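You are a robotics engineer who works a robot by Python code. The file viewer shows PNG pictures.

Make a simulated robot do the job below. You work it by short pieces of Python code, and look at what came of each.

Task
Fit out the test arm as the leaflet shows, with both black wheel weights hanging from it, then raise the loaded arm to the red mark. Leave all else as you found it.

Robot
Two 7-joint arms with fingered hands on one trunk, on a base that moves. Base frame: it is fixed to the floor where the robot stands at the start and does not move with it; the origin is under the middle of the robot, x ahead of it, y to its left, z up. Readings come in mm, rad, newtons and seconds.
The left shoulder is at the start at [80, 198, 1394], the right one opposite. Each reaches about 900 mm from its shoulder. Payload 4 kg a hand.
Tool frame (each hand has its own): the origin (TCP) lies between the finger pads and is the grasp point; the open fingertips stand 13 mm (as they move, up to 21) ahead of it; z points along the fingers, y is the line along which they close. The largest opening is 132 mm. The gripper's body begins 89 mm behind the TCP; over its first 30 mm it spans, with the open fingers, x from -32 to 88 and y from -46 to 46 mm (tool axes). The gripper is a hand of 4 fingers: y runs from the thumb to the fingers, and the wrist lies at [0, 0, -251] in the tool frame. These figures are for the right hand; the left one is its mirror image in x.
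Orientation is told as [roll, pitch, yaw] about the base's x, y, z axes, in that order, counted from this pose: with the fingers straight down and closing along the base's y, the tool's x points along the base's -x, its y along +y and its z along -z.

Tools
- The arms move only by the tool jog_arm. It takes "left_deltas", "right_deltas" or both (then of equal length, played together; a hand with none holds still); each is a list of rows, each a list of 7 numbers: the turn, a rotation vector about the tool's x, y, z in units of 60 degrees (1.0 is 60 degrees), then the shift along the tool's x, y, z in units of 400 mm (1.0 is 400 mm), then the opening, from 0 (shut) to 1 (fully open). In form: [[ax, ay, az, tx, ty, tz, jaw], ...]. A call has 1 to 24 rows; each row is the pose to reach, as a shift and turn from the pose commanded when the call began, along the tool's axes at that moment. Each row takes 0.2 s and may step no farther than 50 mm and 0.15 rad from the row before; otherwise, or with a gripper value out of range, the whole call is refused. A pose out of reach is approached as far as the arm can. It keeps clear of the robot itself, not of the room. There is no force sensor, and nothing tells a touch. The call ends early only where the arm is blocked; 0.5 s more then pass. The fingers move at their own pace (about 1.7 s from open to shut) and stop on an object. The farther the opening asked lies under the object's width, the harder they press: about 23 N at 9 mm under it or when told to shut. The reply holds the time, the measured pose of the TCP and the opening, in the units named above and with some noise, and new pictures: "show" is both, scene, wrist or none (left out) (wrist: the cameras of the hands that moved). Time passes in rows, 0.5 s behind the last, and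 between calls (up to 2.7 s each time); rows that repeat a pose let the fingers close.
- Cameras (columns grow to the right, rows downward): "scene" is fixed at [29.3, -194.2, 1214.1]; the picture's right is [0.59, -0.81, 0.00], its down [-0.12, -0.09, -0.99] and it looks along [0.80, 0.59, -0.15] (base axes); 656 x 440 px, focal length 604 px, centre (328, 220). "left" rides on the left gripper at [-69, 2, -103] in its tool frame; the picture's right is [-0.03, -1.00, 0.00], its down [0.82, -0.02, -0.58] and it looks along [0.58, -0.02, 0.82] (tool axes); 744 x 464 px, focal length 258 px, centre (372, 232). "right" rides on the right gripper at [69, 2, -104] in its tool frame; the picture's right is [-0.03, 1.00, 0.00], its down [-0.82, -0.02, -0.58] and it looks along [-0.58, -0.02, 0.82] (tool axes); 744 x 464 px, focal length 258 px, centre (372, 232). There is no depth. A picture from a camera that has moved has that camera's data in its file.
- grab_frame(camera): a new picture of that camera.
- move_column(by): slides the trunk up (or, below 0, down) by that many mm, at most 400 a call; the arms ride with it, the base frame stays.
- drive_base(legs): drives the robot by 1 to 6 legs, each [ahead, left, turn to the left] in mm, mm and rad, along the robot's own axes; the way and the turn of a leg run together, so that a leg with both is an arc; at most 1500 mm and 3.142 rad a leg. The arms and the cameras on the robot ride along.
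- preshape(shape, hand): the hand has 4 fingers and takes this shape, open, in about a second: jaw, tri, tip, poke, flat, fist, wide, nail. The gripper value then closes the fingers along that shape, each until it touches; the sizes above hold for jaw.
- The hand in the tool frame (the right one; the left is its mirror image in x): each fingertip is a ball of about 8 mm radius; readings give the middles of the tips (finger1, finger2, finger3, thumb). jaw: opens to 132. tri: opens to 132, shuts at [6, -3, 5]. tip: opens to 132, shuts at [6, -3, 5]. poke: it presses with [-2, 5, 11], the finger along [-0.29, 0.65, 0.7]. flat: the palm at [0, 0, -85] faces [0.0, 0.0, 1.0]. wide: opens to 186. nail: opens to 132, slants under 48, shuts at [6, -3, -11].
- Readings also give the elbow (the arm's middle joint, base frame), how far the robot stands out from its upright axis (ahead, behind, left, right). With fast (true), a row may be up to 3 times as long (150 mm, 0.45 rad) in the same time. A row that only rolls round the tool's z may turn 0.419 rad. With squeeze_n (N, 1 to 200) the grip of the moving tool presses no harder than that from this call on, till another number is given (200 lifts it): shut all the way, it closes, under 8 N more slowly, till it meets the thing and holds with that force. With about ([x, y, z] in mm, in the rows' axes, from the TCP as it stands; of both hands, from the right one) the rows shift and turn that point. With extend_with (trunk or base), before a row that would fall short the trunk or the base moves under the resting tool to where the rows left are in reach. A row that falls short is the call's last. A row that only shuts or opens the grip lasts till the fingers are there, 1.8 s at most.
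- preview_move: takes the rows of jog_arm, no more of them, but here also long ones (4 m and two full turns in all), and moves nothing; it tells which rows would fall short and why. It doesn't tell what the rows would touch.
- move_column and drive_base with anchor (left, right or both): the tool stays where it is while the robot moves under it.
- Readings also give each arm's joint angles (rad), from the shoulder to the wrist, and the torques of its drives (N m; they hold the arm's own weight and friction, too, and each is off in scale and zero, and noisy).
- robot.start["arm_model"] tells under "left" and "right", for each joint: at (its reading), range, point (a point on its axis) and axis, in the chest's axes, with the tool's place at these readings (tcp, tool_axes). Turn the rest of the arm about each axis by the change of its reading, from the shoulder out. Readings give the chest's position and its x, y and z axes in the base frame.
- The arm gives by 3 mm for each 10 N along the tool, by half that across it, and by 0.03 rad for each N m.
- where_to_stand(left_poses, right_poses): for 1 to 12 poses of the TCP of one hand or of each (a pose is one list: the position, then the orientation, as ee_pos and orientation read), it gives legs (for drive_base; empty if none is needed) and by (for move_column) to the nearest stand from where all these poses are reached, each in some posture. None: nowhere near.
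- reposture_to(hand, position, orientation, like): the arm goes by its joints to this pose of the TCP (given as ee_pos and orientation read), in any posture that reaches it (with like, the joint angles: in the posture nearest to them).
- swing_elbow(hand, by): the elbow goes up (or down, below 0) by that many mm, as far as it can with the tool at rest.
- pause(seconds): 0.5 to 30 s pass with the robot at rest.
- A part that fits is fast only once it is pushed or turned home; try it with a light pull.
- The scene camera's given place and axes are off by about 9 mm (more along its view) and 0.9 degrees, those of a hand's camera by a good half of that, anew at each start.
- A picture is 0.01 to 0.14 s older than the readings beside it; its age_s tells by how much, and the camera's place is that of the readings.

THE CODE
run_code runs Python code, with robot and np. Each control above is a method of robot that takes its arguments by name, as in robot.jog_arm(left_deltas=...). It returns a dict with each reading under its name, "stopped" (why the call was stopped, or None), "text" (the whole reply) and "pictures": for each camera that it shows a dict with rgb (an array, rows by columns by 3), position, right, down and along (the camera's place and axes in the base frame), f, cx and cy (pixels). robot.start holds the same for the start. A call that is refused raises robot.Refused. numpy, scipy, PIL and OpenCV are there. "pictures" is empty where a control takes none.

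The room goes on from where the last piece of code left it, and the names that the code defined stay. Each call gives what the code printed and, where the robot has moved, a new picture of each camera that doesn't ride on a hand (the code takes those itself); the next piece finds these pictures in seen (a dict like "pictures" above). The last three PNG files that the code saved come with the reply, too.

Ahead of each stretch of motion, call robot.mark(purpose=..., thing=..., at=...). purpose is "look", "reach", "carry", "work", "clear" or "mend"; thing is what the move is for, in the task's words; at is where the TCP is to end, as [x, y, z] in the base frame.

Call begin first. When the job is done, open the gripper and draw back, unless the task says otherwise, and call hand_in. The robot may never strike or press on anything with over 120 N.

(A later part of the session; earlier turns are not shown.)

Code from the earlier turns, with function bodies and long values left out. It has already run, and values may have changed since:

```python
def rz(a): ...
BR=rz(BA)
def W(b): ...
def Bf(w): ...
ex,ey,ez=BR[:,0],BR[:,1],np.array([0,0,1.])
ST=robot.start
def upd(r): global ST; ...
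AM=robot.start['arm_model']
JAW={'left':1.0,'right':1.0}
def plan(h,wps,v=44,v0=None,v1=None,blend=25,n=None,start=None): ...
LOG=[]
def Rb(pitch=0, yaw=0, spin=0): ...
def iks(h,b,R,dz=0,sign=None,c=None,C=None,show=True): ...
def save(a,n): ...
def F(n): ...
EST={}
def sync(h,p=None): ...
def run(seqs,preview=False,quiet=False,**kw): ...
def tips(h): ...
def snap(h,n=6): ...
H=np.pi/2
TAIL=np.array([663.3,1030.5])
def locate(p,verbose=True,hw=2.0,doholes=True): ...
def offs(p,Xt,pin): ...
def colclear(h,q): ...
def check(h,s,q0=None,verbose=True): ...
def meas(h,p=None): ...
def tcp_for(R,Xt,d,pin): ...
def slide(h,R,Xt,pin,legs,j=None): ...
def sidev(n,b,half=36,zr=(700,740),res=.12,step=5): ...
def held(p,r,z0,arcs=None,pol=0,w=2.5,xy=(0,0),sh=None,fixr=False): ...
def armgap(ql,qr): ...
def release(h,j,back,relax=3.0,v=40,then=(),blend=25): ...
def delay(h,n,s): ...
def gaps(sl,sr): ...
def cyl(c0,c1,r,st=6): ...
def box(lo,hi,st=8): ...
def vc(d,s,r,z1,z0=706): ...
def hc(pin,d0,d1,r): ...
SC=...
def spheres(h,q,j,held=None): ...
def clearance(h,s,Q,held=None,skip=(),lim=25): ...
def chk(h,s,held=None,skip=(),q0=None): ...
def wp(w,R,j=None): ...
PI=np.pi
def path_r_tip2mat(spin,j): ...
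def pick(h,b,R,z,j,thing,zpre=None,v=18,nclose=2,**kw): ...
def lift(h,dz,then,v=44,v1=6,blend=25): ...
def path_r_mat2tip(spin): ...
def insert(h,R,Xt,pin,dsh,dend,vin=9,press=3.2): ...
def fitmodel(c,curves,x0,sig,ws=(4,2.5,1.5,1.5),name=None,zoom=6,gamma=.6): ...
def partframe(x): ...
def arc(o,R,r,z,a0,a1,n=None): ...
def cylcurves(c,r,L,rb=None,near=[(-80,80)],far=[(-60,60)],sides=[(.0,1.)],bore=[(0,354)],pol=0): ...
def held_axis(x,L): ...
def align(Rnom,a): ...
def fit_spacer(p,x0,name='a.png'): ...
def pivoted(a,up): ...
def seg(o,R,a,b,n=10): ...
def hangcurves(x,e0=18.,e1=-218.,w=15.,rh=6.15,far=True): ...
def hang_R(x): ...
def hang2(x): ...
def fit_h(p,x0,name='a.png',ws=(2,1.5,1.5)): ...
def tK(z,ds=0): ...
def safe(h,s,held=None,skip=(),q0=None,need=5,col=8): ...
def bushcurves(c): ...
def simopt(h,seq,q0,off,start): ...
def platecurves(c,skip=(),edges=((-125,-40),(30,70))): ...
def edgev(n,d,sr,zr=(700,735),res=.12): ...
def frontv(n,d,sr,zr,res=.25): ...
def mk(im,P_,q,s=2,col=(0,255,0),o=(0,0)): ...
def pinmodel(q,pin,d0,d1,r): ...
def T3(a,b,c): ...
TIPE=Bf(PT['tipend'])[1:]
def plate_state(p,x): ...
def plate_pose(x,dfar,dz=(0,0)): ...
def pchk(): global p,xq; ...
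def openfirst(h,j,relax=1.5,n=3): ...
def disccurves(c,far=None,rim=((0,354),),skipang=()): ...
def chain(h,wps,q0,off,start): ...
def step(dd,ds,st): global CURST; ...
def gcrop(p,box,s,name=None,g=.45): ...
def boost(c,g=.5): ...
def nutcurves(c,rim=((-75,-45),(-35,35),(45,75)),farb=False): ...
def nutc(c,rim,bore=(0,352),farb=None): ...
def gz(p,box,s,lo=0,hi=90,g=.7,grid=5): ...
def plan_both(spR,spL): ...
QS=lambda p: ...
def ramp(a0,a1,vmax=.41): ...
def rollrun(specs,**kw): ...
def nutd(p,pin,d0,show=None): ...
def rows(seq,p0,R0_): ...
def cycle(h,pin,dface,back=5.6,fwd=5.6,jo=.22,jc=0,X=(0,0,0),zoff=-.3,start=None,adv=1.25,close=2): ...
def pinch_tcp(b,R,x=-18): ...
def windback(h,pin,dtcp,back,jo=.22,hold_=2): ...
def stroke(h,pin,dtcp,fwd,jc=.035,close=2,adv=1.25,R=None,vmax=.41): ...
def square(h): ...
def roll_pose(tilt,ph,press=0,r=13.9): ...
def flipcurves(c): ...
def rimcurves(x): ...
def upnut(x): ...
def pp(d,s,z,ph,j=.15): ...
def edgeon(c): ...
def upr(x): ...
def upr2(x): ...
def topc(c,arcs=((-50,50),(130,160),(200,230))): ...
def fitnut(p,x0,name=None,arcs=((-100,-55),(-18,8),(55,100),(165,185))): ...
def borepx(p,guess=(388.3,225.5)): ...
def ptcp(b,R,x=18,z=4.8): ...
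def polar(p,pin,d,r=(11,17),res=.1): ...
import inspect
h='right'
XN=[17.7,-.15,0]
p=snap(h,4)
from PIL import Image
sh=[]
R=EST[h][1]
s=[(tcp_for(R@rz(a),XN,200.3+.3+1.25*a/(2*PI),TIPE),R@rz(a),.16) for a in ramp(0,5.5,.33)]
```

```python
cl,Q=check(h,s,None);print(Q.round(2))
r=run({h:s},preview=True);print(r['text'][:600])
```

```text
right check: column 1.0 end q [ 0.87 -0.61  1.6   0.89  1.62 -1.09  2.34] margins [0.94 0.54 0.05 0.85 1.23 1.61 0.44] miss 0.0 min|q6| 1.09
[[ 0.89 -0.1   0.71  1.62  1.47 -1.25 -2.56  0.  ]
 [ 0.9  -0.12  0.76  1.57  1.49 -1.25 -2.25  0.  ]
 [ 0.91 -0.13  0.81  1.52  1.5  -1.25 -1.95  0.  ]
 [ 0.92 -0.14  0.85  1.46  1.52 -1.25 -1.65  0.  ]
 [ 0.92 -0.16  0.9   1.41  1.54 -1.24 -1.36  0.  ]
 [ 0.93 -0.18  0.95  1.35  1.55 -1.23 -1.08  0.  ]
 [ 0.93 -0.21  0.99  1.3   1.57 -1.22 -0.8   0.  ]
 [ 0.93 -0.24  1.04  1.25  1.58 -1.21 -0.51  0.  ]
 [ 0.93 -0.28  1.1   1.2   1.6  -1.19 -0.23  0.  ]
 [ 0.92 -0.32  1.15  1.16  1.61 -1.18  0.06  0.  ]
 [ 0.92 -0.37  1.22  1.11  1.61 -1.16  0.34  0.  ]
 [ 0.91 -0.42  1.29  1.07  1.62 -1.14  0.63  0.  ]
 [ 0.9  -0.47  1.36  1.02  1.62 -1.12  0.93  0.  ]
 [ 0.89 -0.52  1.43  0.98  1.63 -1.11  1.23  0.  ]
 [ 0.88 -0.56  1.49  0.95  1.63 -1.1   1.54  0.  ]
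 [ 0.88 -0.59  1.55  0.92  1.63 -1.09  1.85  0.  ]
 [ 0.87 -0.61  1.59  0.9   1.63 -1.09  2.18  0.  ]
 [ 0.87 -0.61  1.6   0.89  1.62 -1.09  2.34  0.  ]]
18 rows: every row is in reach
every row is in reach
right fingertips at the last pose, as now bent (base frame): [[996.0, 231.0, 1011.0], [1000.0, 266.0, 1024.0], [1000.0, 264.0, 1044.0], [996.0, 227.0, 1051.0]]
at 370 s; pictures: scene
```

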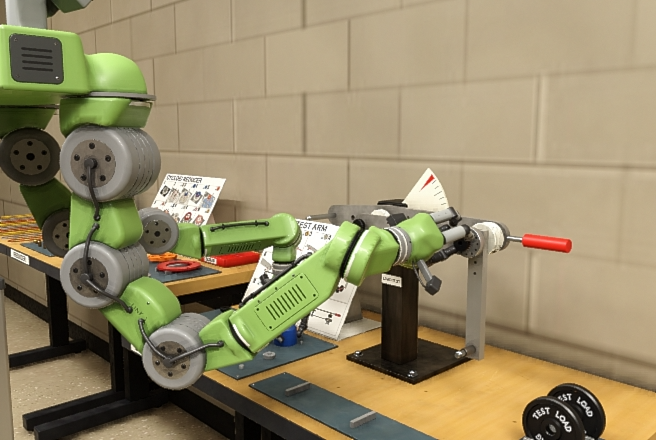

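```python
for i,r in enumerate(LOG):
    if i>len(LOG)-75:
        print(i,r['clock'],np.round(r['right_joint angles'],2),round(colclear('right',np.array(r['right_joint angles']))),Bf(np.array(r['right_ee_pos'])).round(0),r.get('stopped'))
print(AM['right']['range'])
```

```text
47 152.4 [-0.96  0.61  0.6   0.35  0.61 -1.88  1.54] 119 [  92. 1055.  720.] None
48 154.6 [-0.71 -0.15  1.23  0.88  1.05 -1.87  1.37] 96 [  92. 1017.  840.] None
49 158.3 [ 0.52 -0.46  1.51  0.88  1.74 -2.31  1.09] 33 [181. 557. 881.] None
50 161.5 [ 1.08 -0.4   1.25  1.01  1.77 -1.32  0.7 ] 35 [187. 243. 989.] None
51 163.9 [ 1.02 -0.34  1.22  0.98  1.74 -1.24  0.66] 38 [213. 245. 987.] None
52 165.2 [ 1.02 -0.32  1.21  0.97  1.74 -1.23  0.65] 40 [218. 243. 986.] None
53 166.7 [ 0.99 -0.3   1.2   0.96  1.73 -1.21  0.64] 42 [228. 244. 985.] None
54 168.5 [ 0.95 -0.24  1.17  0.91  1.7  -1.15  0.62] 53 [250. 244. 985.] None
55 171.9 [ 0.73 -0.23  1.36  0.72  1.   -2.    1.15] 64 [167. 327. 785.] None
56 176.1 [-0.36  0.38  0.94  0.33  0.47 -2.18  1.07] 131 [270. 701. 763.] None
57 177.6 [-0.35  0.4   0.84  0.35  0.42 -2.06  1.01] 134 [271. 697. 726.] None
58 179.0 [-0.35  0.4   0.84  0.35  0.42 -2.06  1.01] 134 [271. 698. 727.] None
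59 180.5 [-0.36  0.38  0.95  0.32  0.48 -2.17  1.06] 131 [271. 701. 761.] None
60 182.0 [-0.35  0.4   0.85  0.33  0.42 -2.06  1.02] 134 [272. 695. 726.] None
61 184.1 [-0.35  0.4   0.85  0.33  0.42 -2.06  1.02] 134 [271. 696. 727.] None
62 185.3 [-0.36  0.39  0.94  0.3   0.47 -2.16  1.07] 133 [270. 702. 760.] None
63 188.8 [ 0.43 -0.37  1.58  0.58  0.82 -2.21  1.27] 47 [145. 420. 771.] None
64 191.8 [ 1.08 -0.43  1.62  0.81  1.55 -1.53  1.02] 32 [ 180.  244. 1016.] None
65 194.2 [ 0.98 -0.33  1.57  0.76  1.45 -1.43  1.02] 38 [ 221.  245. 1014.] None
66 195.7 [ 0.97 -0.3   1.53  0.78  1.44 -1.42  1.03] 43 [ 227.  245. 1014.] None
67 197.5 [ 1.09 -0.45  1.6   0.87  1.55 -1.55  1.04] 32 [ 174.  246. 1014.] None
68 203.4 [ 0.56 -0.42  1.47  0.81  0.88 -2.35  0.3 ] 38 [ 74. 440. 765.] None
69 206.4 [ 0.55 -0.4   1.35  0.83  0.79 -2.23  0.23] 42 [ 74. 442. 724.] None
70 210.6 [ 0.96 -0.48  1.07  1.36  1.65 -1.2  -0.79] 19 [183. 371. 984.] None
71 212.3 [ 0.92 -0.44  1.15  1.36  1.56 -1.2  -0.64] 23 [ 198.  372. 1030.] None
72 214.2 [ 0.89 -0.41  1.15  1.34  1.54 -1.18 -0.65] 27 [ 211.  374. 1032.] None
73 215.5 [ 0.87 -0.39  1.14  1.31  1.51 -1.16 -0.64] 32 [ 220.  373. 1031.] None
74 216.8 [ 0.85 -0.36  1.14  1.29  1.49 -1.14 -0.65] 37 [ 228.  374. 1030.] None
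75 218.4 [ 0.92 -0.49  1.2   1.37  1.47 -1.29 -0.49] 16 [ 190.  376. 1006.] None
76 221.5 [ 0.33 -0.37  1.57  0.6   0.81 -2.2   1.07] 44 [141. 518. 774.] None
77 224.9 [-0.7   0.35  1.09  0.18  0.66 -1.99  1.95] 112 [154. 993. 756.] None
78 228.4 [-0.7   0.35  1.01  0.2   0.6  -1.9   1.89] 112 [156. 991. 724.] None
79 232.8 [ 0.4  -0.28  1.56  0.5   0.81 -2.16  1.41] 61 [149. 490. 774.] None
80 237.5 [ 1.09 -0.06  1.22  0.73  1.79 -1.34  0.74] 77 [ 197.  244. 1032.] None
81 240.7 [ 1.05 -0.    1.18  0.7   1.78 -1.29  0.7 ] 86 [ 215.  243. 1030.] None
82 243.1 [ 1.13 -0.1   1.23  0.76  1.83 -1.39  0.74] 70 [ 174.  244. 1029.] None
83 248.6 [ 0.85  0.45  0.97  0.18  0.63 -1.94  1.23] 170 [ 79. 124. 750.] None
84 252.3 [ 0.85  0.44  0.91  0.19  0.6  -1.87  1.2 ] 169 [ 80. 127. 722.] None
85 257.1 [ 0.86 -0.06  1.09  0.96  0.81 -1.6  -0.65] 86 [164. 143. 849.] None
86 261.0 [ 0.94 -0.15  0.72  1.62  1.54 -1.28 -2.77] 68 [ 185.  246. 1030.] None
87 262.9 [ 0.94 -0.15  0.71  1.62  1.54 -1.28 -2.77] 68 [ 184.  246. 1030.] None
88 266.6 [ 0.94 -0.1   0.64  1.67  1.54 -1.28 -2.75] 74 [ 184.  246. 1030.] None
89 267.1 [ 0.94 -0.11  0.64  1.67  1.54 -1.28 -2.75] 74 [ 185.  244. 1031.] None
90 270.9 [ 1.02 -0.4   0.94  1.47  1.36 -1.31 -0.79] 31 [141. 215. 929.] None
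91 275.3 [ 0.91 -0.31  0.93  0.95  1.13 -0.92  0.75] 42 [169. 186. 752.] None
92 279.2 [ 0.85 -0.15  0.81  0.82  1.13 -0.8   0.68] 73 [205. 177. 728.] None
93 283.8 [ 0.71  0.39  0.9   0.3   0.62 -2.1   1.55] 167 [ 94. 184. 732.] None
94 287.3 [ 0.82  0.34  0.88  0.41  0.68 -1.92  1.36] 155 [102. 151. 723.] None
95 291.8 [ 1.19 -0.16  0.92  0.8   1.42 -1.49  0.62] 63 [ 86. 153. 738.] None
96 295.6 [ 1.29 -0.06  0.67  0.75  1.82 -1.51  0.29] 75 [ 73. 153. 734.] None
97 300.4 [ 0.89  0.52  0.72  0.35  0.64 -1.9   1.27] 178 [ 78. 103. 729.] None
98 303.3 [ 0.98  0.31  0.83  0.51  0.85 -1.74  1.1 ] 140 [104. 104. 734.] None
99 307.3 [ 0.73  0.63  0.65  0.26  0.56 -2.01  1.49] 201 [104. 154. 723.] None
100 309.8 [ 0.72  0.69  0.58  0.24  0.55 -1.98  1.48] 209 [115. 155. 723.] None
101 311.7 [ 0.72  0.7   0.57  0.23  0.55 -1.98  1.49] 211 [115. 154. 724.] None
102 315.3 [ 0.78  0.39  0.85  0.38  0.65 -1.98  1.42] 165 [ 99. 155. 723.] None
103 317.0 [ 0.78  0.39  0.86  0.38  0.65 -1.98  1.42] 164 [ 99. 156. 725.] None
104 320.4 [ 0.78  0.39  0.86  0.37  0.65 -1.99  1.42] 164 [100. 156. 725.] None
105 321.3 [ 0.78  0.38  0.88  0.37  0.66 -2.    1.43] 163 [ 99. 155. 730.] None
106 327.2 [ 0.89 -0.11  1.04  1.16  1.1  -1.79 -0.56] 76 [162. 196. 877.] None
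107 331.1 [ 0.94 -0.1   0.63  1.68  1.53 -1.29 -2.75] 76 [ 187.  245. 1032.] None
108 334.9 [ 0.94 -0.09  0.63  1.67  1.53 -1.29 -2.75] 76 [ 188.  244. 1030.] None
109 339.4 [ 0.94 -0.09  0.63  1.67  1.53 -1.29 -2.75] 76 [ 187.  244. 1030.] None
110 340.9 [ 0.94 -0.09  0.62  1.68  1.53 -1.29 -2.75] 77 [ 187.  244. 1030.] None
111 342.5 [ 0.94 -0.07  0.58  1.7   1.53 -1.29 -2.74] 81 [ 187.  244. 1030.] None
112 344.1 [ 0.94 -0.07  0.58  1.7   1.53 -1.29 -2.74] 81 [ 187.  245. 1030.] None
113 349.7 [ 0.94 -0.07  0.58  1.7   1.53 -1.29 -2.74] 80 [ 187.  245. 1030.] None
114 350.4 [ 0.94 -0.07  0.58  1.7   1.53 -1.29 -2.74] 80 [ 187.  245. 1030.] None
115 351.7 [ 0.94 -0.07  0.58  1.7   1.53 -1.29 -2.74] 80 [ 186.  243. 1031.] None
116 357.0 [ 0.7   0.65  0.56  0.41  0.65 -1.99 -0.07] 205 [160. 164. 743.] None
117 362.0 [ 0.7   0.66  0.5   0.42  0.61 -1.91 -0.11] 206 [157. 163. 716.] None
118 365.3 [ 0.91 -0.07  0.98  1.21  1.2  -1.9  -1.26] 83 [158. 205. 882.] None
119 368.4 [ 0.93 -0.14  0.69  1.69  1.51 -1.3  -2.71] 69 [ 183.  255. 1043.] None
120 370.1 [ 0.9  -0.11  0.68  1.66  1.48 -1.25 -2.72] 76 [ 198.  256. 1044.] None
[[-1.8675, 1.8675], [-1.15192, 2.16421], [-0.45379, 1.65806], [0.03491, 2.56563], [-2.86234, 2.86234], [-2.86234, 2.86234], [-3.00197, 3.00197]]
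at 370 s; pictures: none, as the robot has not moved
```

```python
robot.mark(purpose='work',thing='screw the black nut onto the tip thread',at=[float(x) for x in s[-1][0]])
run({h:s});tips(h)
R1=EST[h][1]
p=snap(h,4);locate(p);offs(p,XN,TIPE);nutd(p,TIPE,200)
save(gcrop(p,(272,100,492,280),4),'a.png')
```

```text
Traceback (most recent call last):
  File "code188", line 2, in <module>
    run({h:s});tips(h)
    ~~~^^^^^^^
  File "code23", line 21, in run
    r=upd(robot.jog_arm(**{h+'_deltas':rows(s[a:b],*cur[h]) for h,s in seqs.items()},show='none',**kw))
          ~~~~~~~~~~~~~^^^^^^^^^^^^^^^^^^^^^^^^^^^^^^^^^^^^^^^^^^^^^^^^^^^^^^^^^^^^^^^^^^^^^^^^^^^^^^^
Refused: row 1 steps farther than a row can; nothing moved
at 370 s; pictures: scene
```

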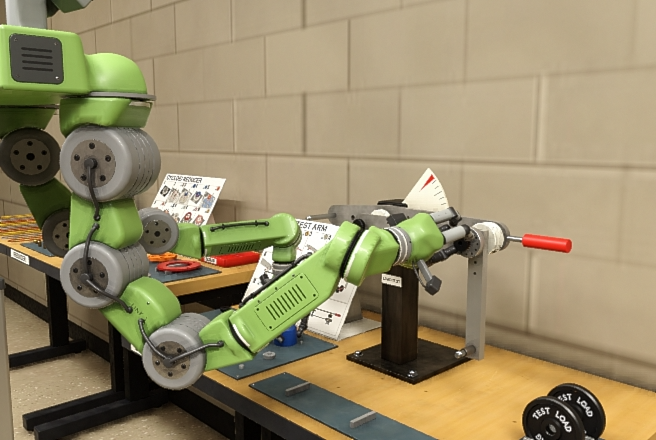

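```python
A=ramp(0,5.5,.33)
rws=[[0,0,float(a/(PI/3)),0,0,float((.3+1.25*a/(2*PI))/400),.16] for a in A]
try:
    r=upd(robot.jog_arm(right_deltas=rws,about=XN,show='none'));LOG.append(r);print(r['text'][:300])
    p0,R=EST[h];R1=R@rz(5.5);EST[h]=(p0+R@np.array(XN)+R[:,2]*(.3+1.25*5.5/(2*PI))-R1@np.array(XN),R1)
    m=meas(h);print(Bf(m[0]).round(1),(BR.T@(m[0]-EST[h][0])).round(1),np.round(ST['right_joint angles'],2));tips(h)
    p=snap(h,4);locate(p);offs(p,XN,TIPE);nutd(p,TIPE,200)
    save(gcrop(p,(272,100,492,280),4),'a.png')
except robot.Refused as e: print('refused',e)
```

```text
refused row 1 steps farther than a row can; nothing moved
at 370 s; pictures: scene
```

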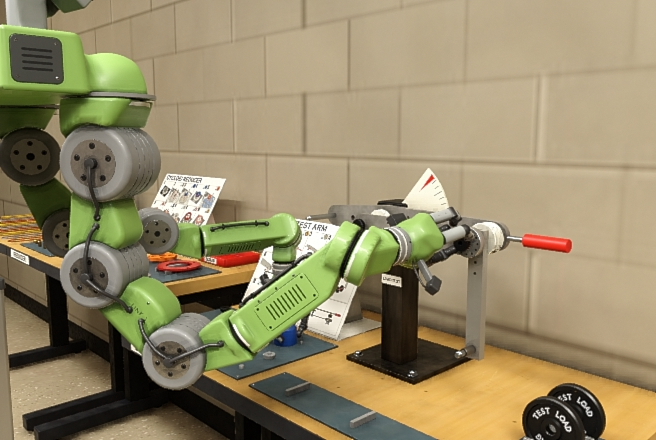

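```python
h='right'
print(ST['clock'],Bf(EST[h][0]).round(1),Bf(meas(h)[0]).round(1),JAW)
R=EST[h][1]
s=[(tcp_for(R@rz(a),XN,200.3+.3+1.25*a/(2*PI),TIPE),R@rz(a),.16) for a in ramp(0,5.5,.146)]
robot.mark(purpose='work',thing='screw the black nut onto the tip thread',at=[float(x) for x in s[-1][0]])
run({h:s});tips(h)
p=snap(h,4);locate(p);offs(p,XN,TIPE);nutd(p,TIPE,200)
save(gcrop(p,(272,100,492,280),4),'a.png')
```

```text
370.1 [ 200.3  255.  1043.6] [ 198.9  255.7 1044.3] {'left': 0, 'right': 0.16}
right at [ 203.1  261.1 1032.4] err [ 1.4 -0.1  0.9] rot [-4. -1.  0.] grip 22.1 q [ 0.88 -0.61  1.58  0.93  1.62 -1.1   2.36] t 379.0
right tips [[17.8, 20.8, 5.2], [-18.4, 12.5, 2.3], [-17.6, -11.6, 3.5], [18.8, -20.3, 5.8]] w 22.1
pic R112
R112 tracked 12 holes 7 med 0.21 max 0.55 pn [ 1.2 -1.9 -0.1] [-0.5  1.1 -0.7] []
part at [ 202.7   243.94 1030.7 ] off pin (s,z) [0.41 0.56] axis [1.    0.    0.002]
R112 nut face d 199.91 miss [-0.    0.14] r 4.28 e 0.08 TCP [ 202.69  261.59 1032.07]
at 379 s; pictures: scene, a.png
```

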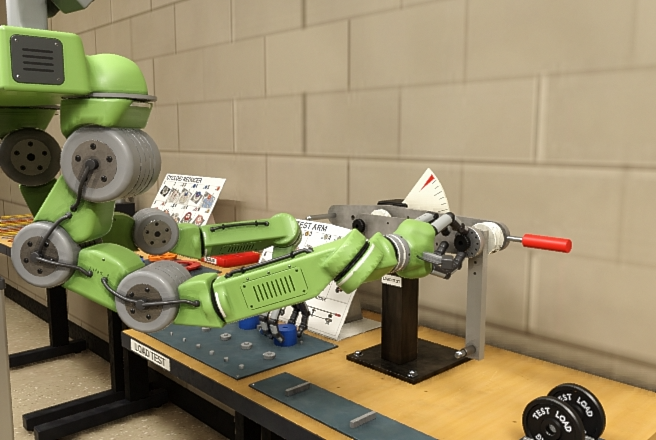

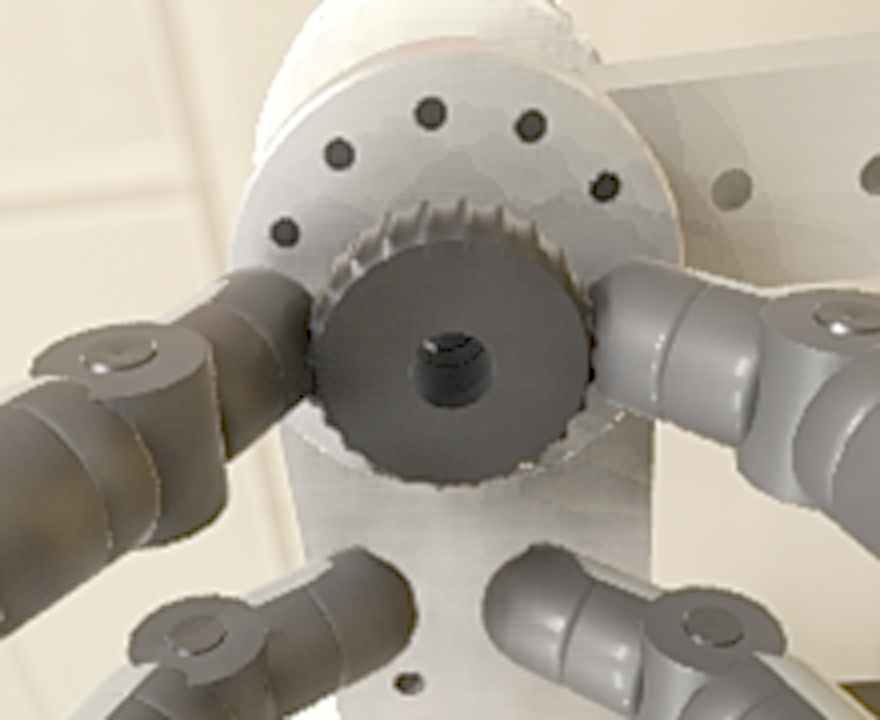

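```python
print('col',colclear(h,np.array(ST['right_joint angles'])), ST['right_joint torques'])
R=EST[h][1];p0=EST[h][0]
robot.mark(purpose='work',thing='light pull on the black nut to check the thread',at=[float(x) for x in p0-ex*4])
run({h:[(p0-ex*2,R,.16),(p0-ex*4,R,.16)]});tips(h)
p=snap(h,4);locate(p);offs(p,XN,TIPE);nutd(p,TIPE,200)
print('col',colclear(h,np.array(ST['right_joint angles'])))
```

```text
col 1.634002485163478 [-0.77, 8.76, 13.85, 7.96, 0.93, 0.68, 0.16]
right at [ 200.5  261.7 1032.1] err [2.8 0.5 0.5] rot [-6. -2.  2.] grip 21.3 q [ 0.89 -0.62  1.58  0.94  1.63 -1.11  2.36] t 379.9
right tips [[17.7, 21.3, 6.4], [-18.5, 11.6, 3.3], [-18.0, -12.6, 4.5], [18.8, -20.3, 5.8]] w 21.3
pic R113
R113 tracked 13 holes 6 med 0.20 max 0.42 pn [ 0.7  0.3 -1. ] [ 0.8 -0.4 -0.4] []
part at [ 200.82  243.92 1030.46] off pin (s,z) [0.39 0.32] axis [1.    0.002 0.002]
R113 nut face d 200.13 miss [-0.  0.] r 4.30 e 0.06 TCP [ 200.77  261.57 1031.79]
col 1.5925872697526415
at 380 s; pictures: scene
```

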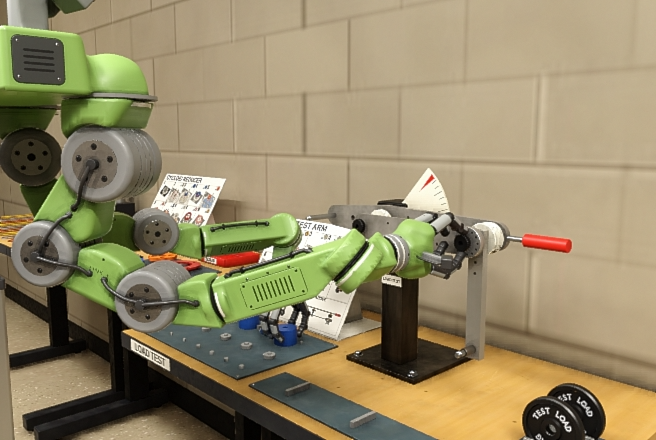

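```python
sync(h,p)
p0,R=EST[h];R=square(h)
c0=W([200.2,*TIPE])
s=[(p0,R,.30)]*2
n=11
for i in range(1,n+1):
    u=min(1,i/6);u=u*u*(3-2*u);Ri=R@rz(-.143*i)
    off=np.array(XN)*(1-u)
    s.append((tcp_for(Ri,off,200.2,TIPE),Ri,.30 if i<7 else .22))
cl,Q=check(h,s);print([round(colclear(h,q)) for q in Q]);print(clearance(h,s,Q,None,()))
```

```text
sync right [3.1 0.4 0.2] [-5.1 -2.   2.4]
right check: column 1.0 end q [ 0.91 -0.39  1.23  1.18  1.58 -1.17  0.95] margins [0.96 0.53 0.07 0.9  1.25 1.69 0.64] miss 0.0 min|q6| 1.1
[1, 1, 3, 6, 10, 14, 18, 20, 22, 24, 27, 29, 31]
  near: {'tipPin': (14, 'finger', 0), 'fplate': (14, 'finger', 0), 'discOn': (4, 'finger', 0)} of 13
{'tipPin': (14, 'finger', 0), 'fplate': (14, 'finger', 0), 'discOn': (4, 'finger', 0)}
at 380 s; pictures: none, as the robot has not moved
```

```python
robot.mark(purpose='work',thing='screw the black nut onto the tip thread',at=[float(x) for x in c0])
run({h:s})
q7=ST['right_joint angles'][6];back=q7+2.78
p0,R=EST[h]
s=[(c0,R@rz(a),.22) for a in ramp(0,-back)]
Rb_=s[-1][1]
s+=stroke(h,TIPE,200.2,5.6,R=Rb_)
run({h:s});tips(h)
print('col',colclear(h,np.array(ST['right_joint angles'])))
p=snap(h,4);locate(p);offs(p,[0,0,0],TIPE);nutd(p,TIPE,201)
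```

```text
right at [ 198.4  244.8 1029.2] err [-1.8  1.3 -0.9] rot [ 2. -3.  0.] grip 28.7 q [ 0.92 -0.39  1.21  1.2   1.59 -1.18  0.95] t 383.0
right at [ 198.4  243.8 1030.6] err [-3.1  0.3  0.5] rot [-2.  2. -3.] grip 6.8 q [ 0.92 -0.53  1.51  0.93  1.64 -1.14  2.68] t 391.2
right tips [[18.1, 9.1, 3.9], [-17.8, 8.3, 3.0], [-18.1, -7.2, 4.3], [18.5, -7.8, 4.1]] w 6.8
col 11.60531075114317
pic R114
R114 tracked 3 holes 4 med 0.14 max 0.70 pn [-0.3 -1.  -1.9] [ 0.9 -0.4 -0.1] []
part at [ 199.02  243.57 1030.63] off pin (s,z) [0.04 0.49] axis [ 1.    -0.005 -0.002]
R114 nut face d 200.26 miss [-0.09  0.25] r 4.03 e 0.09 TCP [ 199.02  243.57 1030.63]
at 391 s; pictures: scene
```

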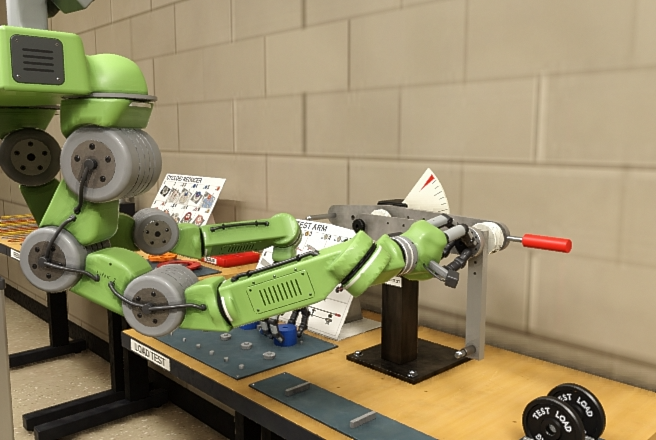

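```python
save(np.hstack([gcrop(R113,(272,100,492,300),3),gcrop(R114,(272,100,492,300),3)]),'a.png')
tips(h);print(ST['right_grip_width'],ST['right_joint torques'])
for i,r in enumerate(LOG):
    if r['clock']>255 and r['clock']<271 or r['clock']>326 and r['clock']<352:
        print(i,r['clock'],r['right_grip_width'],r['left_grip_width'],np.round(r['left_joint angles'],2),Bf(np.array(r['left_ee_pos'])).round(1))
```

```text
right tips [[18.1, 9.1, 3.9], [-17.8, 8.3, 3.0], [-18.1, -7.2, 4.3], [18.5, -7.8, 4.1]] w 6.8
6.8 [-0.81, 9.98, 14.64, 8.08, 1.19, 0.8, 0.18]
85 257.1 0.2 0.2 [-0.74 -0.11  1.24  0.88  0.66 -2.07  1.17] [117.9 586.  826.7]
86 261.0 0.2 0.2 [-1.1   0.2   0.76  1.03 -0.99 -1.37  2.73] [ 194.5  504.3 1029.4]
87 262.9 0.2 0.2 [-1.07  0.22  0.75  1.01 -1.   -1.33  2.72] [ 208.   505.3 1029. ]
88 266.6 0.2 0.2 [-1.07  0.08  1.34  0.31 -1.12 -1.29 -2.54] [ 210.   504.4 1028.1]
89 267.1 0.2 0.2 [-1.07  0.07  1.35  0.32 -1.12 -1.3  -2.54] [ 209.5  504.5 1028.1]
90 270.9 37.3 21.0 [-1.08  0.34  0.47  1.21 -0.96 -1.35  2.72] [ 210.   503.  1031.2]
106 327.2 3.9 29.5 [-1.07  0.39  0.37  1.29 -0.96 -1.34  2.69] [ 212.6  503.6 1030.8]
107 331.1 3.9 7.6 [-1.07  0.13  1.07  0.66 -1.07 -1.3  -2.72] [ 214.3  502.8 1029.5]
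108 334.9 3.9 29.3 [-1.07  0.36  0.44  1.24 -0.96 -1.34  1.7 ] [ 213.2  502.6 1029.2]
109 339.4 3.9 4.2 [-1.06  0.26  0.66  1.06 -0.99 -1.32 -0.26] [ 214.5  501.7 1031.1]
110 340.9 3.9 2.6 [-1.06  0.19  0.84  0.91 -1.02 -1.31 -1.51] [ 214.4  501.8 1030. ]
111 342.5 3.9 3.9 [-1.06  0.13  1.06  0.66 -1.07 -1.3  -2.71] [ 213.8  502.3 1029.9]
112 344.1 3.9 1.3 [-1.06  0.12  1.1   0.62 -1.07 -1.29 -2.89] [ 214.5  504.6 1028. ]
113 349.7 3.9 0.0 [-1.06  0.12  1.08  0.64 -1.08 -1.29 -2.85] [ 213.9  504.4 1027.5]
114 350.4 3.9 0.0 [-1.06  0.12  1.1   0.62 -1.08 -1.3  -2.94] [ 213.8  504.  1027.9]
115 351.7 3.9 37.3 [-1.07  0.12  1.1   0.62 -1.07 -1.3  -2.96] [ 212.3  502.9 1030. ]
at 391 s; pictures: a.png
```

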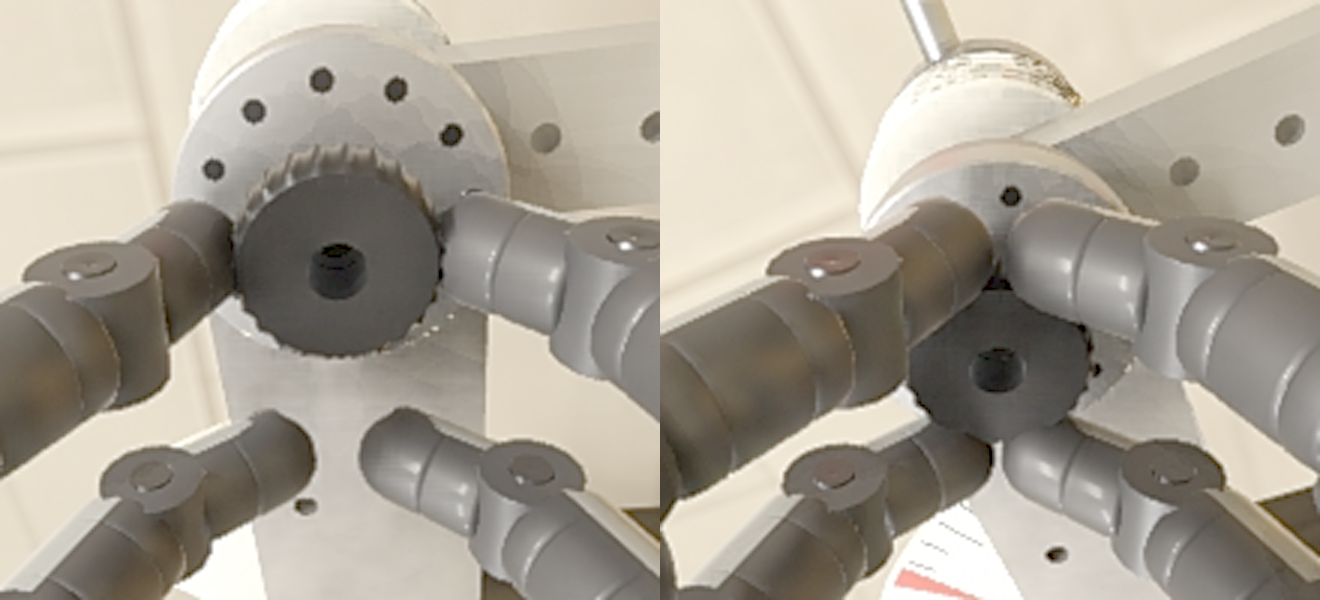

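```python
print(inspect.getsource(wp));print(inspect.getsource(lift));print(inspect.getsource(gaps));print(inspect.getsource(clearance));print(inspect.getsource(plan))
print({k:v for k,v in SC.items()})
print(Bf(EST['left'][0]),np.round(ST['left_joint angles'],2))
for sp in (PI/2,PI,3*PI/2,2*PI):
    iks('left',[165,*TAIL],Rb(H,0,sp))
    iks('left',[277,*TAIL],Rb(H,0,sp))
```

```text
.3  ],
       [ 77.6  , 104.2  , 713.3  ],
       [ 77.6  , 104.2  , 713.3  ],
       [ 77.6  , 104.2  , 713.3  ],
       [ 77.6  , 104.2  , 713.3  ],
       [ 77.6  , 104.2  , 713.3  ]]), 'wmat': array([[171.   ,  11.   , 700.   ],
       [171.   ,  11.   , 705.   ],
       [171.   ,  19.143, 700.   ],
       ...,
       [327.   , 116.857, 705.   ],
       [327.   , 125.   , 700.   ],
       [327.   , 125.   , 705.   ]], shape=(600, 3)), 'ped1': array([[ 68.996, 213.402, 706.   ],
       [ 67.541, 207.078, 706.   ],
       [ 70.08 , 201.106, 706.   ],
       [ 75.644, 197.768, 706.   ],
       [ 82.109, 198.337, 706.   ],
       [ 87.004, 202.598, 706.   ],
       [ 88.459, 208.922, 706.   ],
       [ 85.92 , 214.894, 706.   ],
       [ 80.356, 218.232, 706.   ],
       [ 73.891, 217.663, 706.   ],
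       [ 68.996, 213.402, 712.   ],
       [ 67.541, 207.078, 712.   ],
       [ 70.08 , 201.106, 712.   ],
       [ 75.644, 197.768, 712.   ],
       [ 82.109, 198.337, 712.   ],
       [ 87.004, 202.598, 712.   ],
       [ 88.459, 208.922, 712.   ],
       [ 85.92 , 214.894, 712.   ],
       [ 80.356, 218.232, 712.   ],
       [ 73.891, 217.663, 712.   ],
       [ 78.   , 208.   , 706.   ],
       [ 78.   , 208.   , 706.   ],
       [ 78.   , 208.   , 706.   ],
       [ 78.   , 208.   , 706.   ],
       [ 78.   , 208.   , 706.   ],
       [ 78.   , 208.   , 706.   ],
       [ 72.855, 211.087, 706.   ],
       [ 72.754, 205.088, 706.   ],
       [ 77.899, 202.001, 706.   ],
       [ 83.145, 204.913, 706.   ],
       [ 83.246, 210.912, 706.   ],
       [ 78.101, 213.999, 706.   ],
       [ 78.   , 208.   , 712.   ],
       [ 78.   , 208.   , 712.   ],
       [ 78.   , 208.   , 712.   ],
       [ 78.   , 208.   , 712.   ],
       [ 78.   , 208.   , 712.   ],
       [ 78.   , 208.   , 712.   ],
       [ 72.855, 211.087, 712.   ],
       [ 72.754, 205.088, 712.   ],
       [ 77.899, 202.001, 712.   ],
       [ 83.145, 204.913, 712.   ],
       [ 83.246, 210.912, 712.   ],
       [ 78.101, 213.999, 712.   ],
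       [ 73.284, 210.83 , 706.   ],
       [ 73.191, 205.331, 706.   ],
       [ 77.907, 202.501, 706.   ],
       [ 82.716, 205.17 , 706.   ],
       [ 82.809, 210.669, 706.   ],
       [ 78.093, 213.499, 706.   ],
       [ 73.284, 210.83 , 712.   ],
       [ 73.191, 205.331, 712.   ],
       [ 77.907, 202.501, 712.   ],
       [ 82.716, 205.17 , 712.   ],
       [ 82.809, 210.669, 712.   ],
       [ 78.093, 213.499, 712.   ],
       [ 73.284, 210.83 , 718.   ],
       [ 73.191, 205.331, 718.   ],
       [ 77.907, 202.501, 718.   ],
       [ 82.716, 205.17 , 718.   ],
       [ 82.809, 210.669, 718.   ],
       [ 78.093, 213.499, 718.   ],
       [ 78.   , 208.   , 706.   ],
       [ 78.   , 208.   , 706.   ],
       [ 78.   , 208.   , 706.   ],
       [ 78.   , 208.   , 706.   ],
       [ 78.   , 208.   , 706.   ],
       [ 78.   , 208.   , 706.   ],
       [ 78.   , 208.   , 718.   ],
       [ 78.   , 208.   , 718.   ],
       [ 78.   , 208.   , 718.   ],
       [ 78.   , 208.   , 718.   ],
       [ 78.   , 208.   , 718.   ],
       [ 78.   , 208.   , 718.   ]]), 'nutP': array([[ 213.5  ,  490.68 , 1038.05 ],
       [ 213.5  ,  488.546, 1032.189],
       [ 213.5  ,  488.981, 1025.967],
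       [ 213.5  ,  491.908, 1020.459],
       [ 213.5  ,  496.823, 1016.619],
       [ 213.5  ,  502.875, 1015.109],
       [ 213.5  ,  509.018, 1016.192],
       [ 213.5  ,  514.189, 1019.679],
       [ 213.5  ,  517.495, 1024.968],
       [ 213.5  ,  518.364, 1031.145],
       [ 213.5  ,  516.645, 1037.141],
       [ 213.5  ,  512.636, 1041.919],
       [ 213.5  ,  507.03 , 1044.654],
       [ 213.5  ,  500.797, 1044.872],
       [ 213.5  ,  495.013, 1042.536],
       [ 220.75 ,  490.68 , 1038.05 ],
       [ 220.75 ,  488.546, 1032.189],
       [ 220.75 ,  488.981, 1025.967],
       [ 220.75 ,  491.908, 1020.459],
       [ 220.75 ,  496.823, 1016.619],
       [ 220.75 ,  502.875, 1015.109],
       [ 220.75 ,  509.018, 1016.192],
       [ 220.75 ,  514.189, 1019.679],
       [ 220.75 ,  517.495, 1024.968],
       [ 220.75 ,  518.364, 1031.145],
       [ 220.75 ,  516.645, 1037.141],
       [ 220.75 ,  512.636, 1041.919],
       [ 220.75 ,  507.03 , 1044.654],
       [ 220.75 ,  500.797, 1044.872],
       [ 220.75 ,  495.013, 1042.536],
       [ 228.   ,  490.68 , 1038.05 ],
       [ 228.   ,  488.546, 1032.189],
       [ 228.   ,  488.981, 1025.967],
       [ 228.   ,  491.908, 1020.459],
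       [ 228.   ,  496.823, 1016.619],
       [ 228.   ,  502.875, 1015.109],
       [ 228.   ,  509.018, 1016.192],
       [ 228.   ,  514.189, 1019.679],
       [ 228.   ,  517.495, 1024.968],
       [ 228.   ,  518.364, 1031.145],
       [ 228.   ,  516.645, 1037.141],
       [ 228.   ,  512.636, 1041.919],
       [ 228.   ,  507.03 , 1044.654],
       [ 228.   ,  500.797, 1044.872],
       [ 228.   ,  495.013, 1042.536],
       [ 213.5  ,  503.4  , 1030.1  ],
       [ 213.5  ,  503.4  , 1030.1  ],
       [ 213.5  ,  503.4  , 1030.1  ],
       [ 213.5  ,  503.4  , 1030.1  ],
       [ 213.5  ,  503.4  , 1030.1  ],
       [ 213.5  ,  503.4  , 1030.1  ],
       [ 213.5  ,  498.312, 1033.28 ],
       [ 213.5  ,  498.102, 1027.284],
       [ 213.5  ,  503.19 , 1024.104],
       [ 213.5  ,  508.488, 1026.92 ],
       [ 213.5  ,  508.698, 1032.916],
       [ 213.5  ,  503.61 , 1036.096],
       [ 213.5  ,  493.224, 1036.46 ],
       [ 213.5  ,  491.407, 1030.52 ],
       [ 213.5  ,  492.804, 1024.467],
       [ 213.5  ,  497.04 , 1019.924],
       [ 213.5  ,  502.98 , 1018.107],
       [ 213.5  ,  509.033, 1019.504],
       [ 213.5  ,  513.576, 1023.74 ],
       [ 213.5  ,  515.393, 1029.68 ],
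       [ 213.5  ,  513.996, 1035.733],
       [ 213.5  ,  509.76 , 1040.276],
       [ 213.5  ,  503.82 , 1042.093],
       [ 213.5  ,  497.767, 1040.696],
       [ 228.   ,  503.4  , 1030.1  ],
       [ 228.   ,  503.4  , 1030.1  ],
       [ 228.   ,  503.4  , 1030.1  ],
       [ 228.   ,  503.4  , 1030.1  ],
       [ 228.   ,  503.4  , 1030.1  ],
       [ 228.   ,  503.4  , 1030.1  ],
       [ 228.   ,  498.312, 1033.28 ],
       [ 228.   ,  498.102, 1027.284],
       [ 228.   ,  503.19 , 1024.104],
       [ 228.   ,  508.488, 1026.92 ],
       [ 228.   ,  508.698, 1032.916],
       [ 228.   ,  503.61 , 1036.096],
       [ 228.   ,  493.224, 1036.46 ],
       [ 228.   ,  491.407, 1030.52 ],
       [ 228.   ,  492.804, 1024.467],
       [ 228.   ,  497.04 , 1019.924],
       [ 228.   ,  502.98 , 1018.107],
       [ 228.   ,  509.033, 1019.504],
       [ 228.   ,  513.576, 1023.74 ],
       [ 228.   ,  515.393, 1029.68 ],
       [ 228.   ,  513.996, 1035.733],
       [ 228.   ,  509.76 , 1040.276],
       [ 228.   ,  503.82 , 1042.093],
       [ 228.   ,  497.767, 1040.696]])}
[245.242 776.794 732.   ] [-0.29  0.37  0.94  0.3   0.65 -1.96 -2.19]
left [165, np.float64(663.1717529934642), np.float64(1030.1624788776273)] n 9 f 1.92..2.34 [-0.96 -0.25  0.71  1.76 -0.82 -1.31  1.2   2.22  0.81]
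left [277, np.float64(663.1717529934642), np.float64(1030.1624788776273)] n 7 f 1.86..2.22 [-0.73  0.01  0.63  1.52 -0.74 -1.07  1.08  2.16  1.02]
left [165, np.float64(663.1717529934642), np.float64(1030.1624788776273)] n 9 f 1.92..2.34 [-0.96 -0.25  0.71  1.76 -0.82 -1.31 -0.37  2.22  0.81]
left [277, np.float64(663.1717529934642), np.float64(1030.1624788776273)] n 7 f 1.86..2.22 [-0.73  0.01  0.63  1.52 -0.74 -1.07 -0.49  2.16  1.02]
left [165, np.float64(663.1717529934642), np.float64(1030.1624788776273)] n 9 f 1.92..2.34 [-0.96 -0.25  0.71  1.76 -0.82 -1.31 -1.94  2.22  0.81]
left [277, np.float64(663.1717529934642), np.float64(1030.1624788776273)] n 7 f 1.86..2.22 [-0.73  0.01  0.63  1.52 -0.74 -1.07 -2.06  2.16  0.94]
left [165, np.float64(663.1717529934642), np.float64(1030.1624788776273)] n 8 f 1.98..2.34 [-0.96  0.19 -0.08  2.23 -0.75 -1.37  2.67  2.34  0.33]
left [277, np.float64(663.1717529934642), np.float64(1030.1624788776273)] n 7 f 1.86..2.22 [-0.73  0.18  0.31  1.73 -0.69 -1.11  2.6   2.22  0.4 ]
at 391 s; pictures: none, as the robot has not moved
```

```python
RT=Rb(H,0,3*PI/2)
sl=lift('left',30,[wp([215,770,1040],Rb(.15,0,3*PI/2),0),wp([30,705,1040],Rb(1.05,0,3*PI/2),0),(W([163,*TAIL]),RT,0)],v=30,v1=5)
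print(len(sl))
sync('right')
R=square('right');EST['right']=(EST['right'][0],EST['right'][1])
q7=ST['right_joint angles'][6]
p0=EST['right'][0]
sr=[(W([200.8,*TIPE]),R,.22)]*2+[(W([201.2,*TIPE]),R@rz(a),.22) for a in ramp(0,-5.7)]
sr+=stroke('right',TIPE,201.2,5.7,R=sr[-1][1])
print(len(sr))
held=[(0,0,-4,30),(0,0,16,30)]
chk('left',sl,held=held);chk('right',sr);gaps(sl,sr)
```

```text
24
sync right [-3.1  0.2  0.5] [-1.6  2.2 -2.8]
34
left check: column 73.0 end q [-0.97 -0.51  1.15  1.44 -0.91 -1.26 -1.82] margins [0.9  0.64 0.33 0.25 1.96 0.81 0.81] miss 0.0 min|q6| 1.26
  near: {'post2': (9, 'held', 0), 'bench': (-17, 'held', 0), 'tailPin': (-2, 'held', 21)} of 24
right check: column 12.0 end q [ 0.9  -0.5   1.47  0.96  1.62 -1.13  2.69] margins [0.96 0.63 0.15 0.83 1.23 1.6  0.31] miss 0.0 min|q6| 1.13
  near: {'tipPin': (7, 'finger', 31), 'fplate': (13, 'finger', 33), 'discOn': (3, 'finger', 33), 'bushT': (21, 'finger', 33)} of 34
left check: column 73.0 end q [-0.97 -0.51  1.15  1.44 -0.91 -1.26 -1.82] margins [0.9  0.64 0.33 0.25 1.96 0.81 0.81] miss 0.0 min|q6| 1.26
right check: column 12.0 end q [ 0.9  -0.5   1.47  0.96  1.62 -1.13  2.69] margins [0.96 0.63 0.15 0.83 1.23 1.6  0.31] miss 0.0 min|q6| 1.13
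gaps [331, 331, 333, 336, 339, 341, 343, 344, 345, 344, 343, 341, 338, 334, 328, 321, 311, 297, 281, 265, 249, 235, 228, 226, 226, 226, 227, 226, 226, 226, 227, 227, 226, 226]
at 391 s; pictures: none, as the robot has not moved
```

```python
print([Bf(x[0]).round(0).tolist() for x in sl[-6:]])
sr=[(W([200.2,*TIPE]),R,.22)]*2+[(W([200.6,*TIPE]),R@rz(a),.22) for a in ramp(0,-5.7)]
sr+=stroke('right',TIPE,200.6,5.7,R=sr[-1][1])
robot.mark(purpose='carry',thing='first blue counterweight to the tail pin, while the tip nut is screwed on',at=W([163,*TAIL]).tolist())
run({'left':sl,'right':sr});tips('right');tips('left')
p=snap('right',4);locate(p);offs(p,[0,0,0],TIPE);nutd(p,TIPE,202)
pL=snap('left',6);locate(pL)
save(np.hstack([gcrop(p,(272,100,492,300),3),gcrop(pL,(222,60,522,360),2)]),'a.png')
```

```text
[[213.0, 688.0, 963.0], [199.0, 681.0, 982.0], [185.0, 674.0, 1001.0], [173.0, 668.0, 1017.0], [165.0, 664.0, 1027.0], [163.0, 663.0, 1030.0]]
left at [ 162.3  663.8 1029.8] err [-0.7  0.6 -0.3] rot [-3.  5. -1.] grip 40.9 q [-0.97 -0.49  1.11  1.47 -0.91 -1.26 -1.81] t 400.6
right at [ 201.4  242.4 1030.8] err [-0.5 -1.1  0.7] rot [ 7. -4. -3.] grip 6.8 q [ 0.91 -0.47  1.4   1.01  1.63 -1.14  2.71] t 400.6
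right tips [[18.4, 8.7, 4.0], [-18.7, 9.6, 4.3], [-17.7, -8.9, 3.8], [19.2, -8.3, 3.8]] w 6.8
left tips [[-17.9, 28.8, 4.5], [18.4, 27.7, 5.3], [17.6, -26.3, 4.0], [-18.3, -26.8, 5.0]] w 40.9
pic R115
R115 tracked 5 holes 4 med 0.23 max 0.61 pn [-0.3 -0.4  0.3] [-0.2  0.4 -0. ] []
part at [ 201.02  242.86 1030.51] off pin (s,z) [-0.67  0.36] axis [ 1.    -0.003  0.004]
R115 nut face d 201.91 miss [-0.04  0.12] r 4.24 e 0.10 TCP [ 201.02  242.86 1030.51]
pic L116
L116 tracked 20 holes 1 med 0.10 max 0.36 pn [-1.1 -0.4 -0.2] [ 0.3 -0.4  0.1] []
at 401 s; pictures: scene, a.png
```

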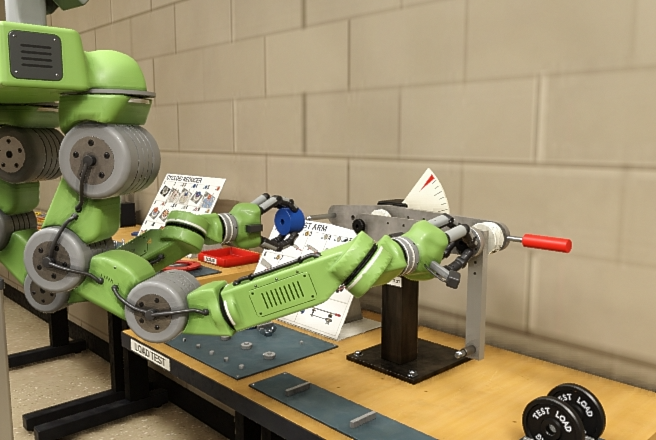

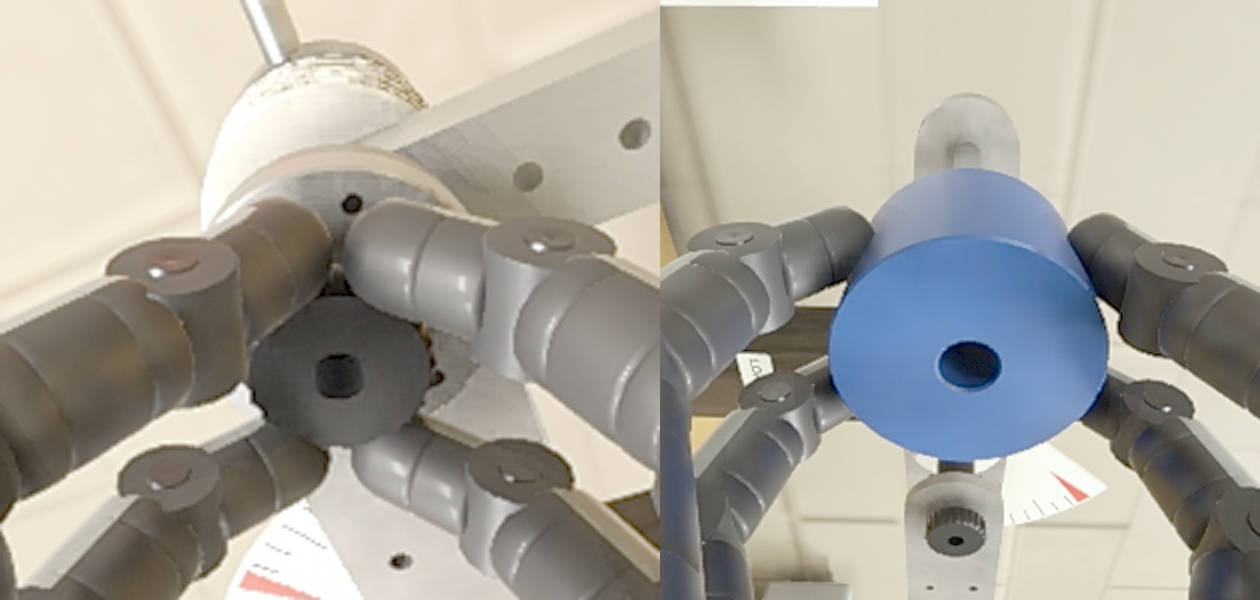

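```python
h='right'
sync(h,p);R=square(h)
robot.mark(purpose='work',thing='screw the black nut onto the tip thread',at=W([203.5,*TIPE]).tolist())
sr=[(W([201.8,*TIPE]),R,.22)]*2+[(W([202.0,*TIPE]),R@rz(a),.22) for a in ramp(0,-5.7)]
sr+=stroke(h,TIPE,202.0,5.7,R=sr[-1][1])
run({h:sr});print('tq',ST['right_joint torques'])
R=EST[h][1]
sr=[(W([202.8,*TIPE]),R,.22)]*2+[(W([202.8,*TIPE]),R@rz(a),.22) for a in ramp(0,-5.7)]
sr+=stroke(h,TIPE,202.8,5.7,R=sr[-1][1])
run({h:sr});print('tq',ST['right_joint torques']);tips(h)
p=snap('right',4);locate(p);offs(p,[0,0,0],TIPE);nutd(p,TIPE,204)
save(gcrop(p,(272,100,492,300),4),'a.png')
```

```text
sync right [-0.9 -0.7  0.4] [ 7.1 -3.8 -2.8]
right at [ 202.3  244.2 1029.2] err [-1.   0.7 -0.9] rot [7. 1. 3.] grip 3.5 q [ 0.91 -0.45  1.36  1.04  1.62 -1.15  2.74] t 409.2
tq [-1.73, 10.33, 13.62, 7.08, 0.77, 0.74, 0.24]
right at [ 204.   244.2 1029.7] err [-0.1  0.7 -0.4] rot [ 1. -4.  4.] grip 4.4 q [ 0.91 -0.44  1.33  1.05  1.62 -1.14  2.72] t 418.2
tq [-0.56, 10.1, 12.76, 6.89, 0.47, 0.92, 0.16]
right tips [[18.5, 10.3, 4.8], [-17.9, 10.5, 5.3], [-17.4, -7.9, 4.5], [19.6, -8.7, 4.5]] w 4.4
pic R117
R117 tracked 4 holes 4 med 0.22 max 0.63 pn [ 0.5  0.  -0.4] [ 0.1 -0.1  0.4] []
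part at [ 204.12  243.87 1029.96] off pin (s,z) [ 0.34 -0.18] axis [1.    0.002 0.004]
R117 nut face d 203.97 miss [-0.08  0.21] r 4.19 e 0.09 TCP [ 204.12  243.87 1029.96]
at 418 s; pictures: scene, a.png
```

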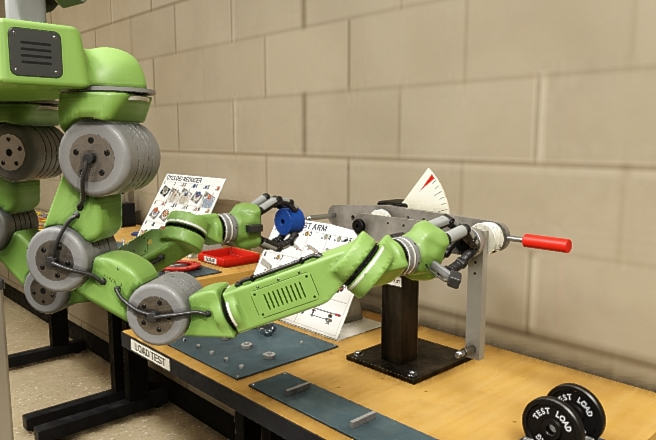

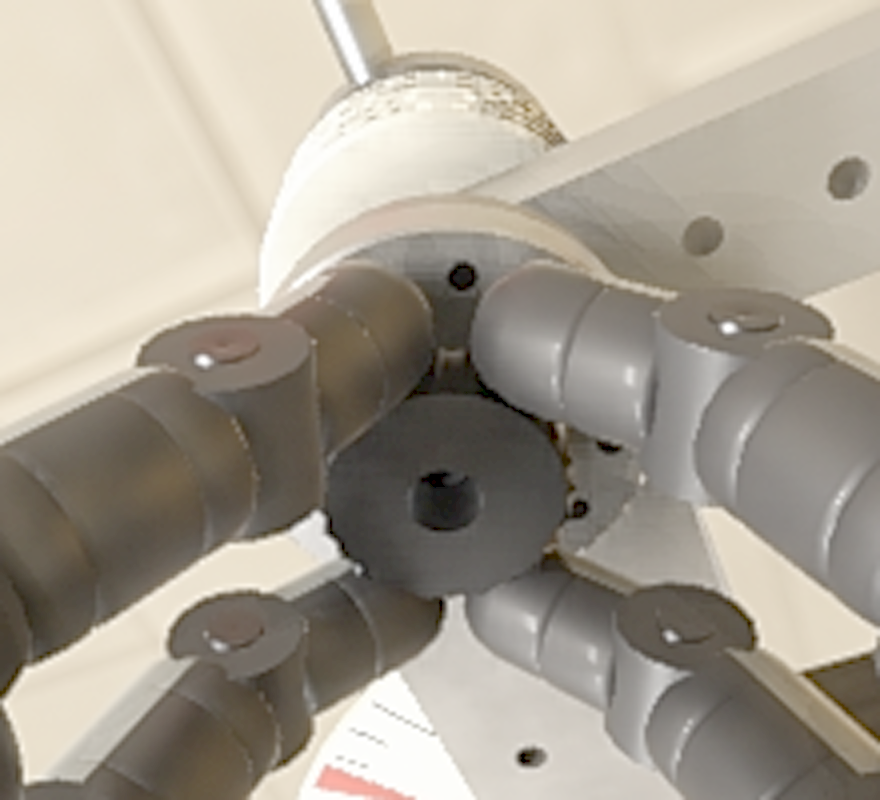

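```python
sync(h,p);R=square(h)
sr=[(W([203.8,*TIPE]),R,.22)]*2+[(W([203.8,*TIPE]),R@rz(a),.22) for a in ramp(0,-5.7)]
sr+=stroke(h,TIPE,203.8,5.7,R=sr[-1][1],adv=1.0)
run({h:sr});print('tq',ST['right_joint torques']);tips(h)
p=snap('right',4);locate(p);offs(p,[0,0,0],TIPE);nutd(p,TIPE,205)
print([robot.grab_frame(camera='scene')['right_joint torques'][-1] for i in range(3)] if 0 else '')
save(gcrop(p,(272,100,492,300),4),'a.png')
```

```text
sync right [-0.   0.3 -0.2] [ 1.  -3.6  2.3]
right at [ 204.3  243.7 1029.8] err [-0.6  0.2 -0.4] rot [-3.  3. -1.] grip 4.6 q [ 0.9  -0.44  1.32  1.07  1.6  -1.14  2.74] t 426.6
tq [-1.53, 9.74, 13.63, 7.54, 0.99, 0.97, 0.45]
right tips [[18.0, 5.9, 3.7], [-17.5, 10.3, 5.8], [-17.7, -5.7, 4.8], [19.2, -10.6, 4.7]] w 4.6
pic R118
R118 tracked 4 holes 4 med 0.15 max 1.37 pn [ 0.1 -0.2 -1.8] [ 0.5 -0.4  0.3] ['dl1']
part at [ 204.84  243.58 1030.29] off pin (s,z) [0.04 0.15] axis [ 1.    -0.002 -0.003]
R118 nut face d 204.76 miss [-0.02  0.06] r 4.06 e 0.09 TCP [ 204.84  243.58 1030.29]
at 427 s; pictures: scene, a.png
```

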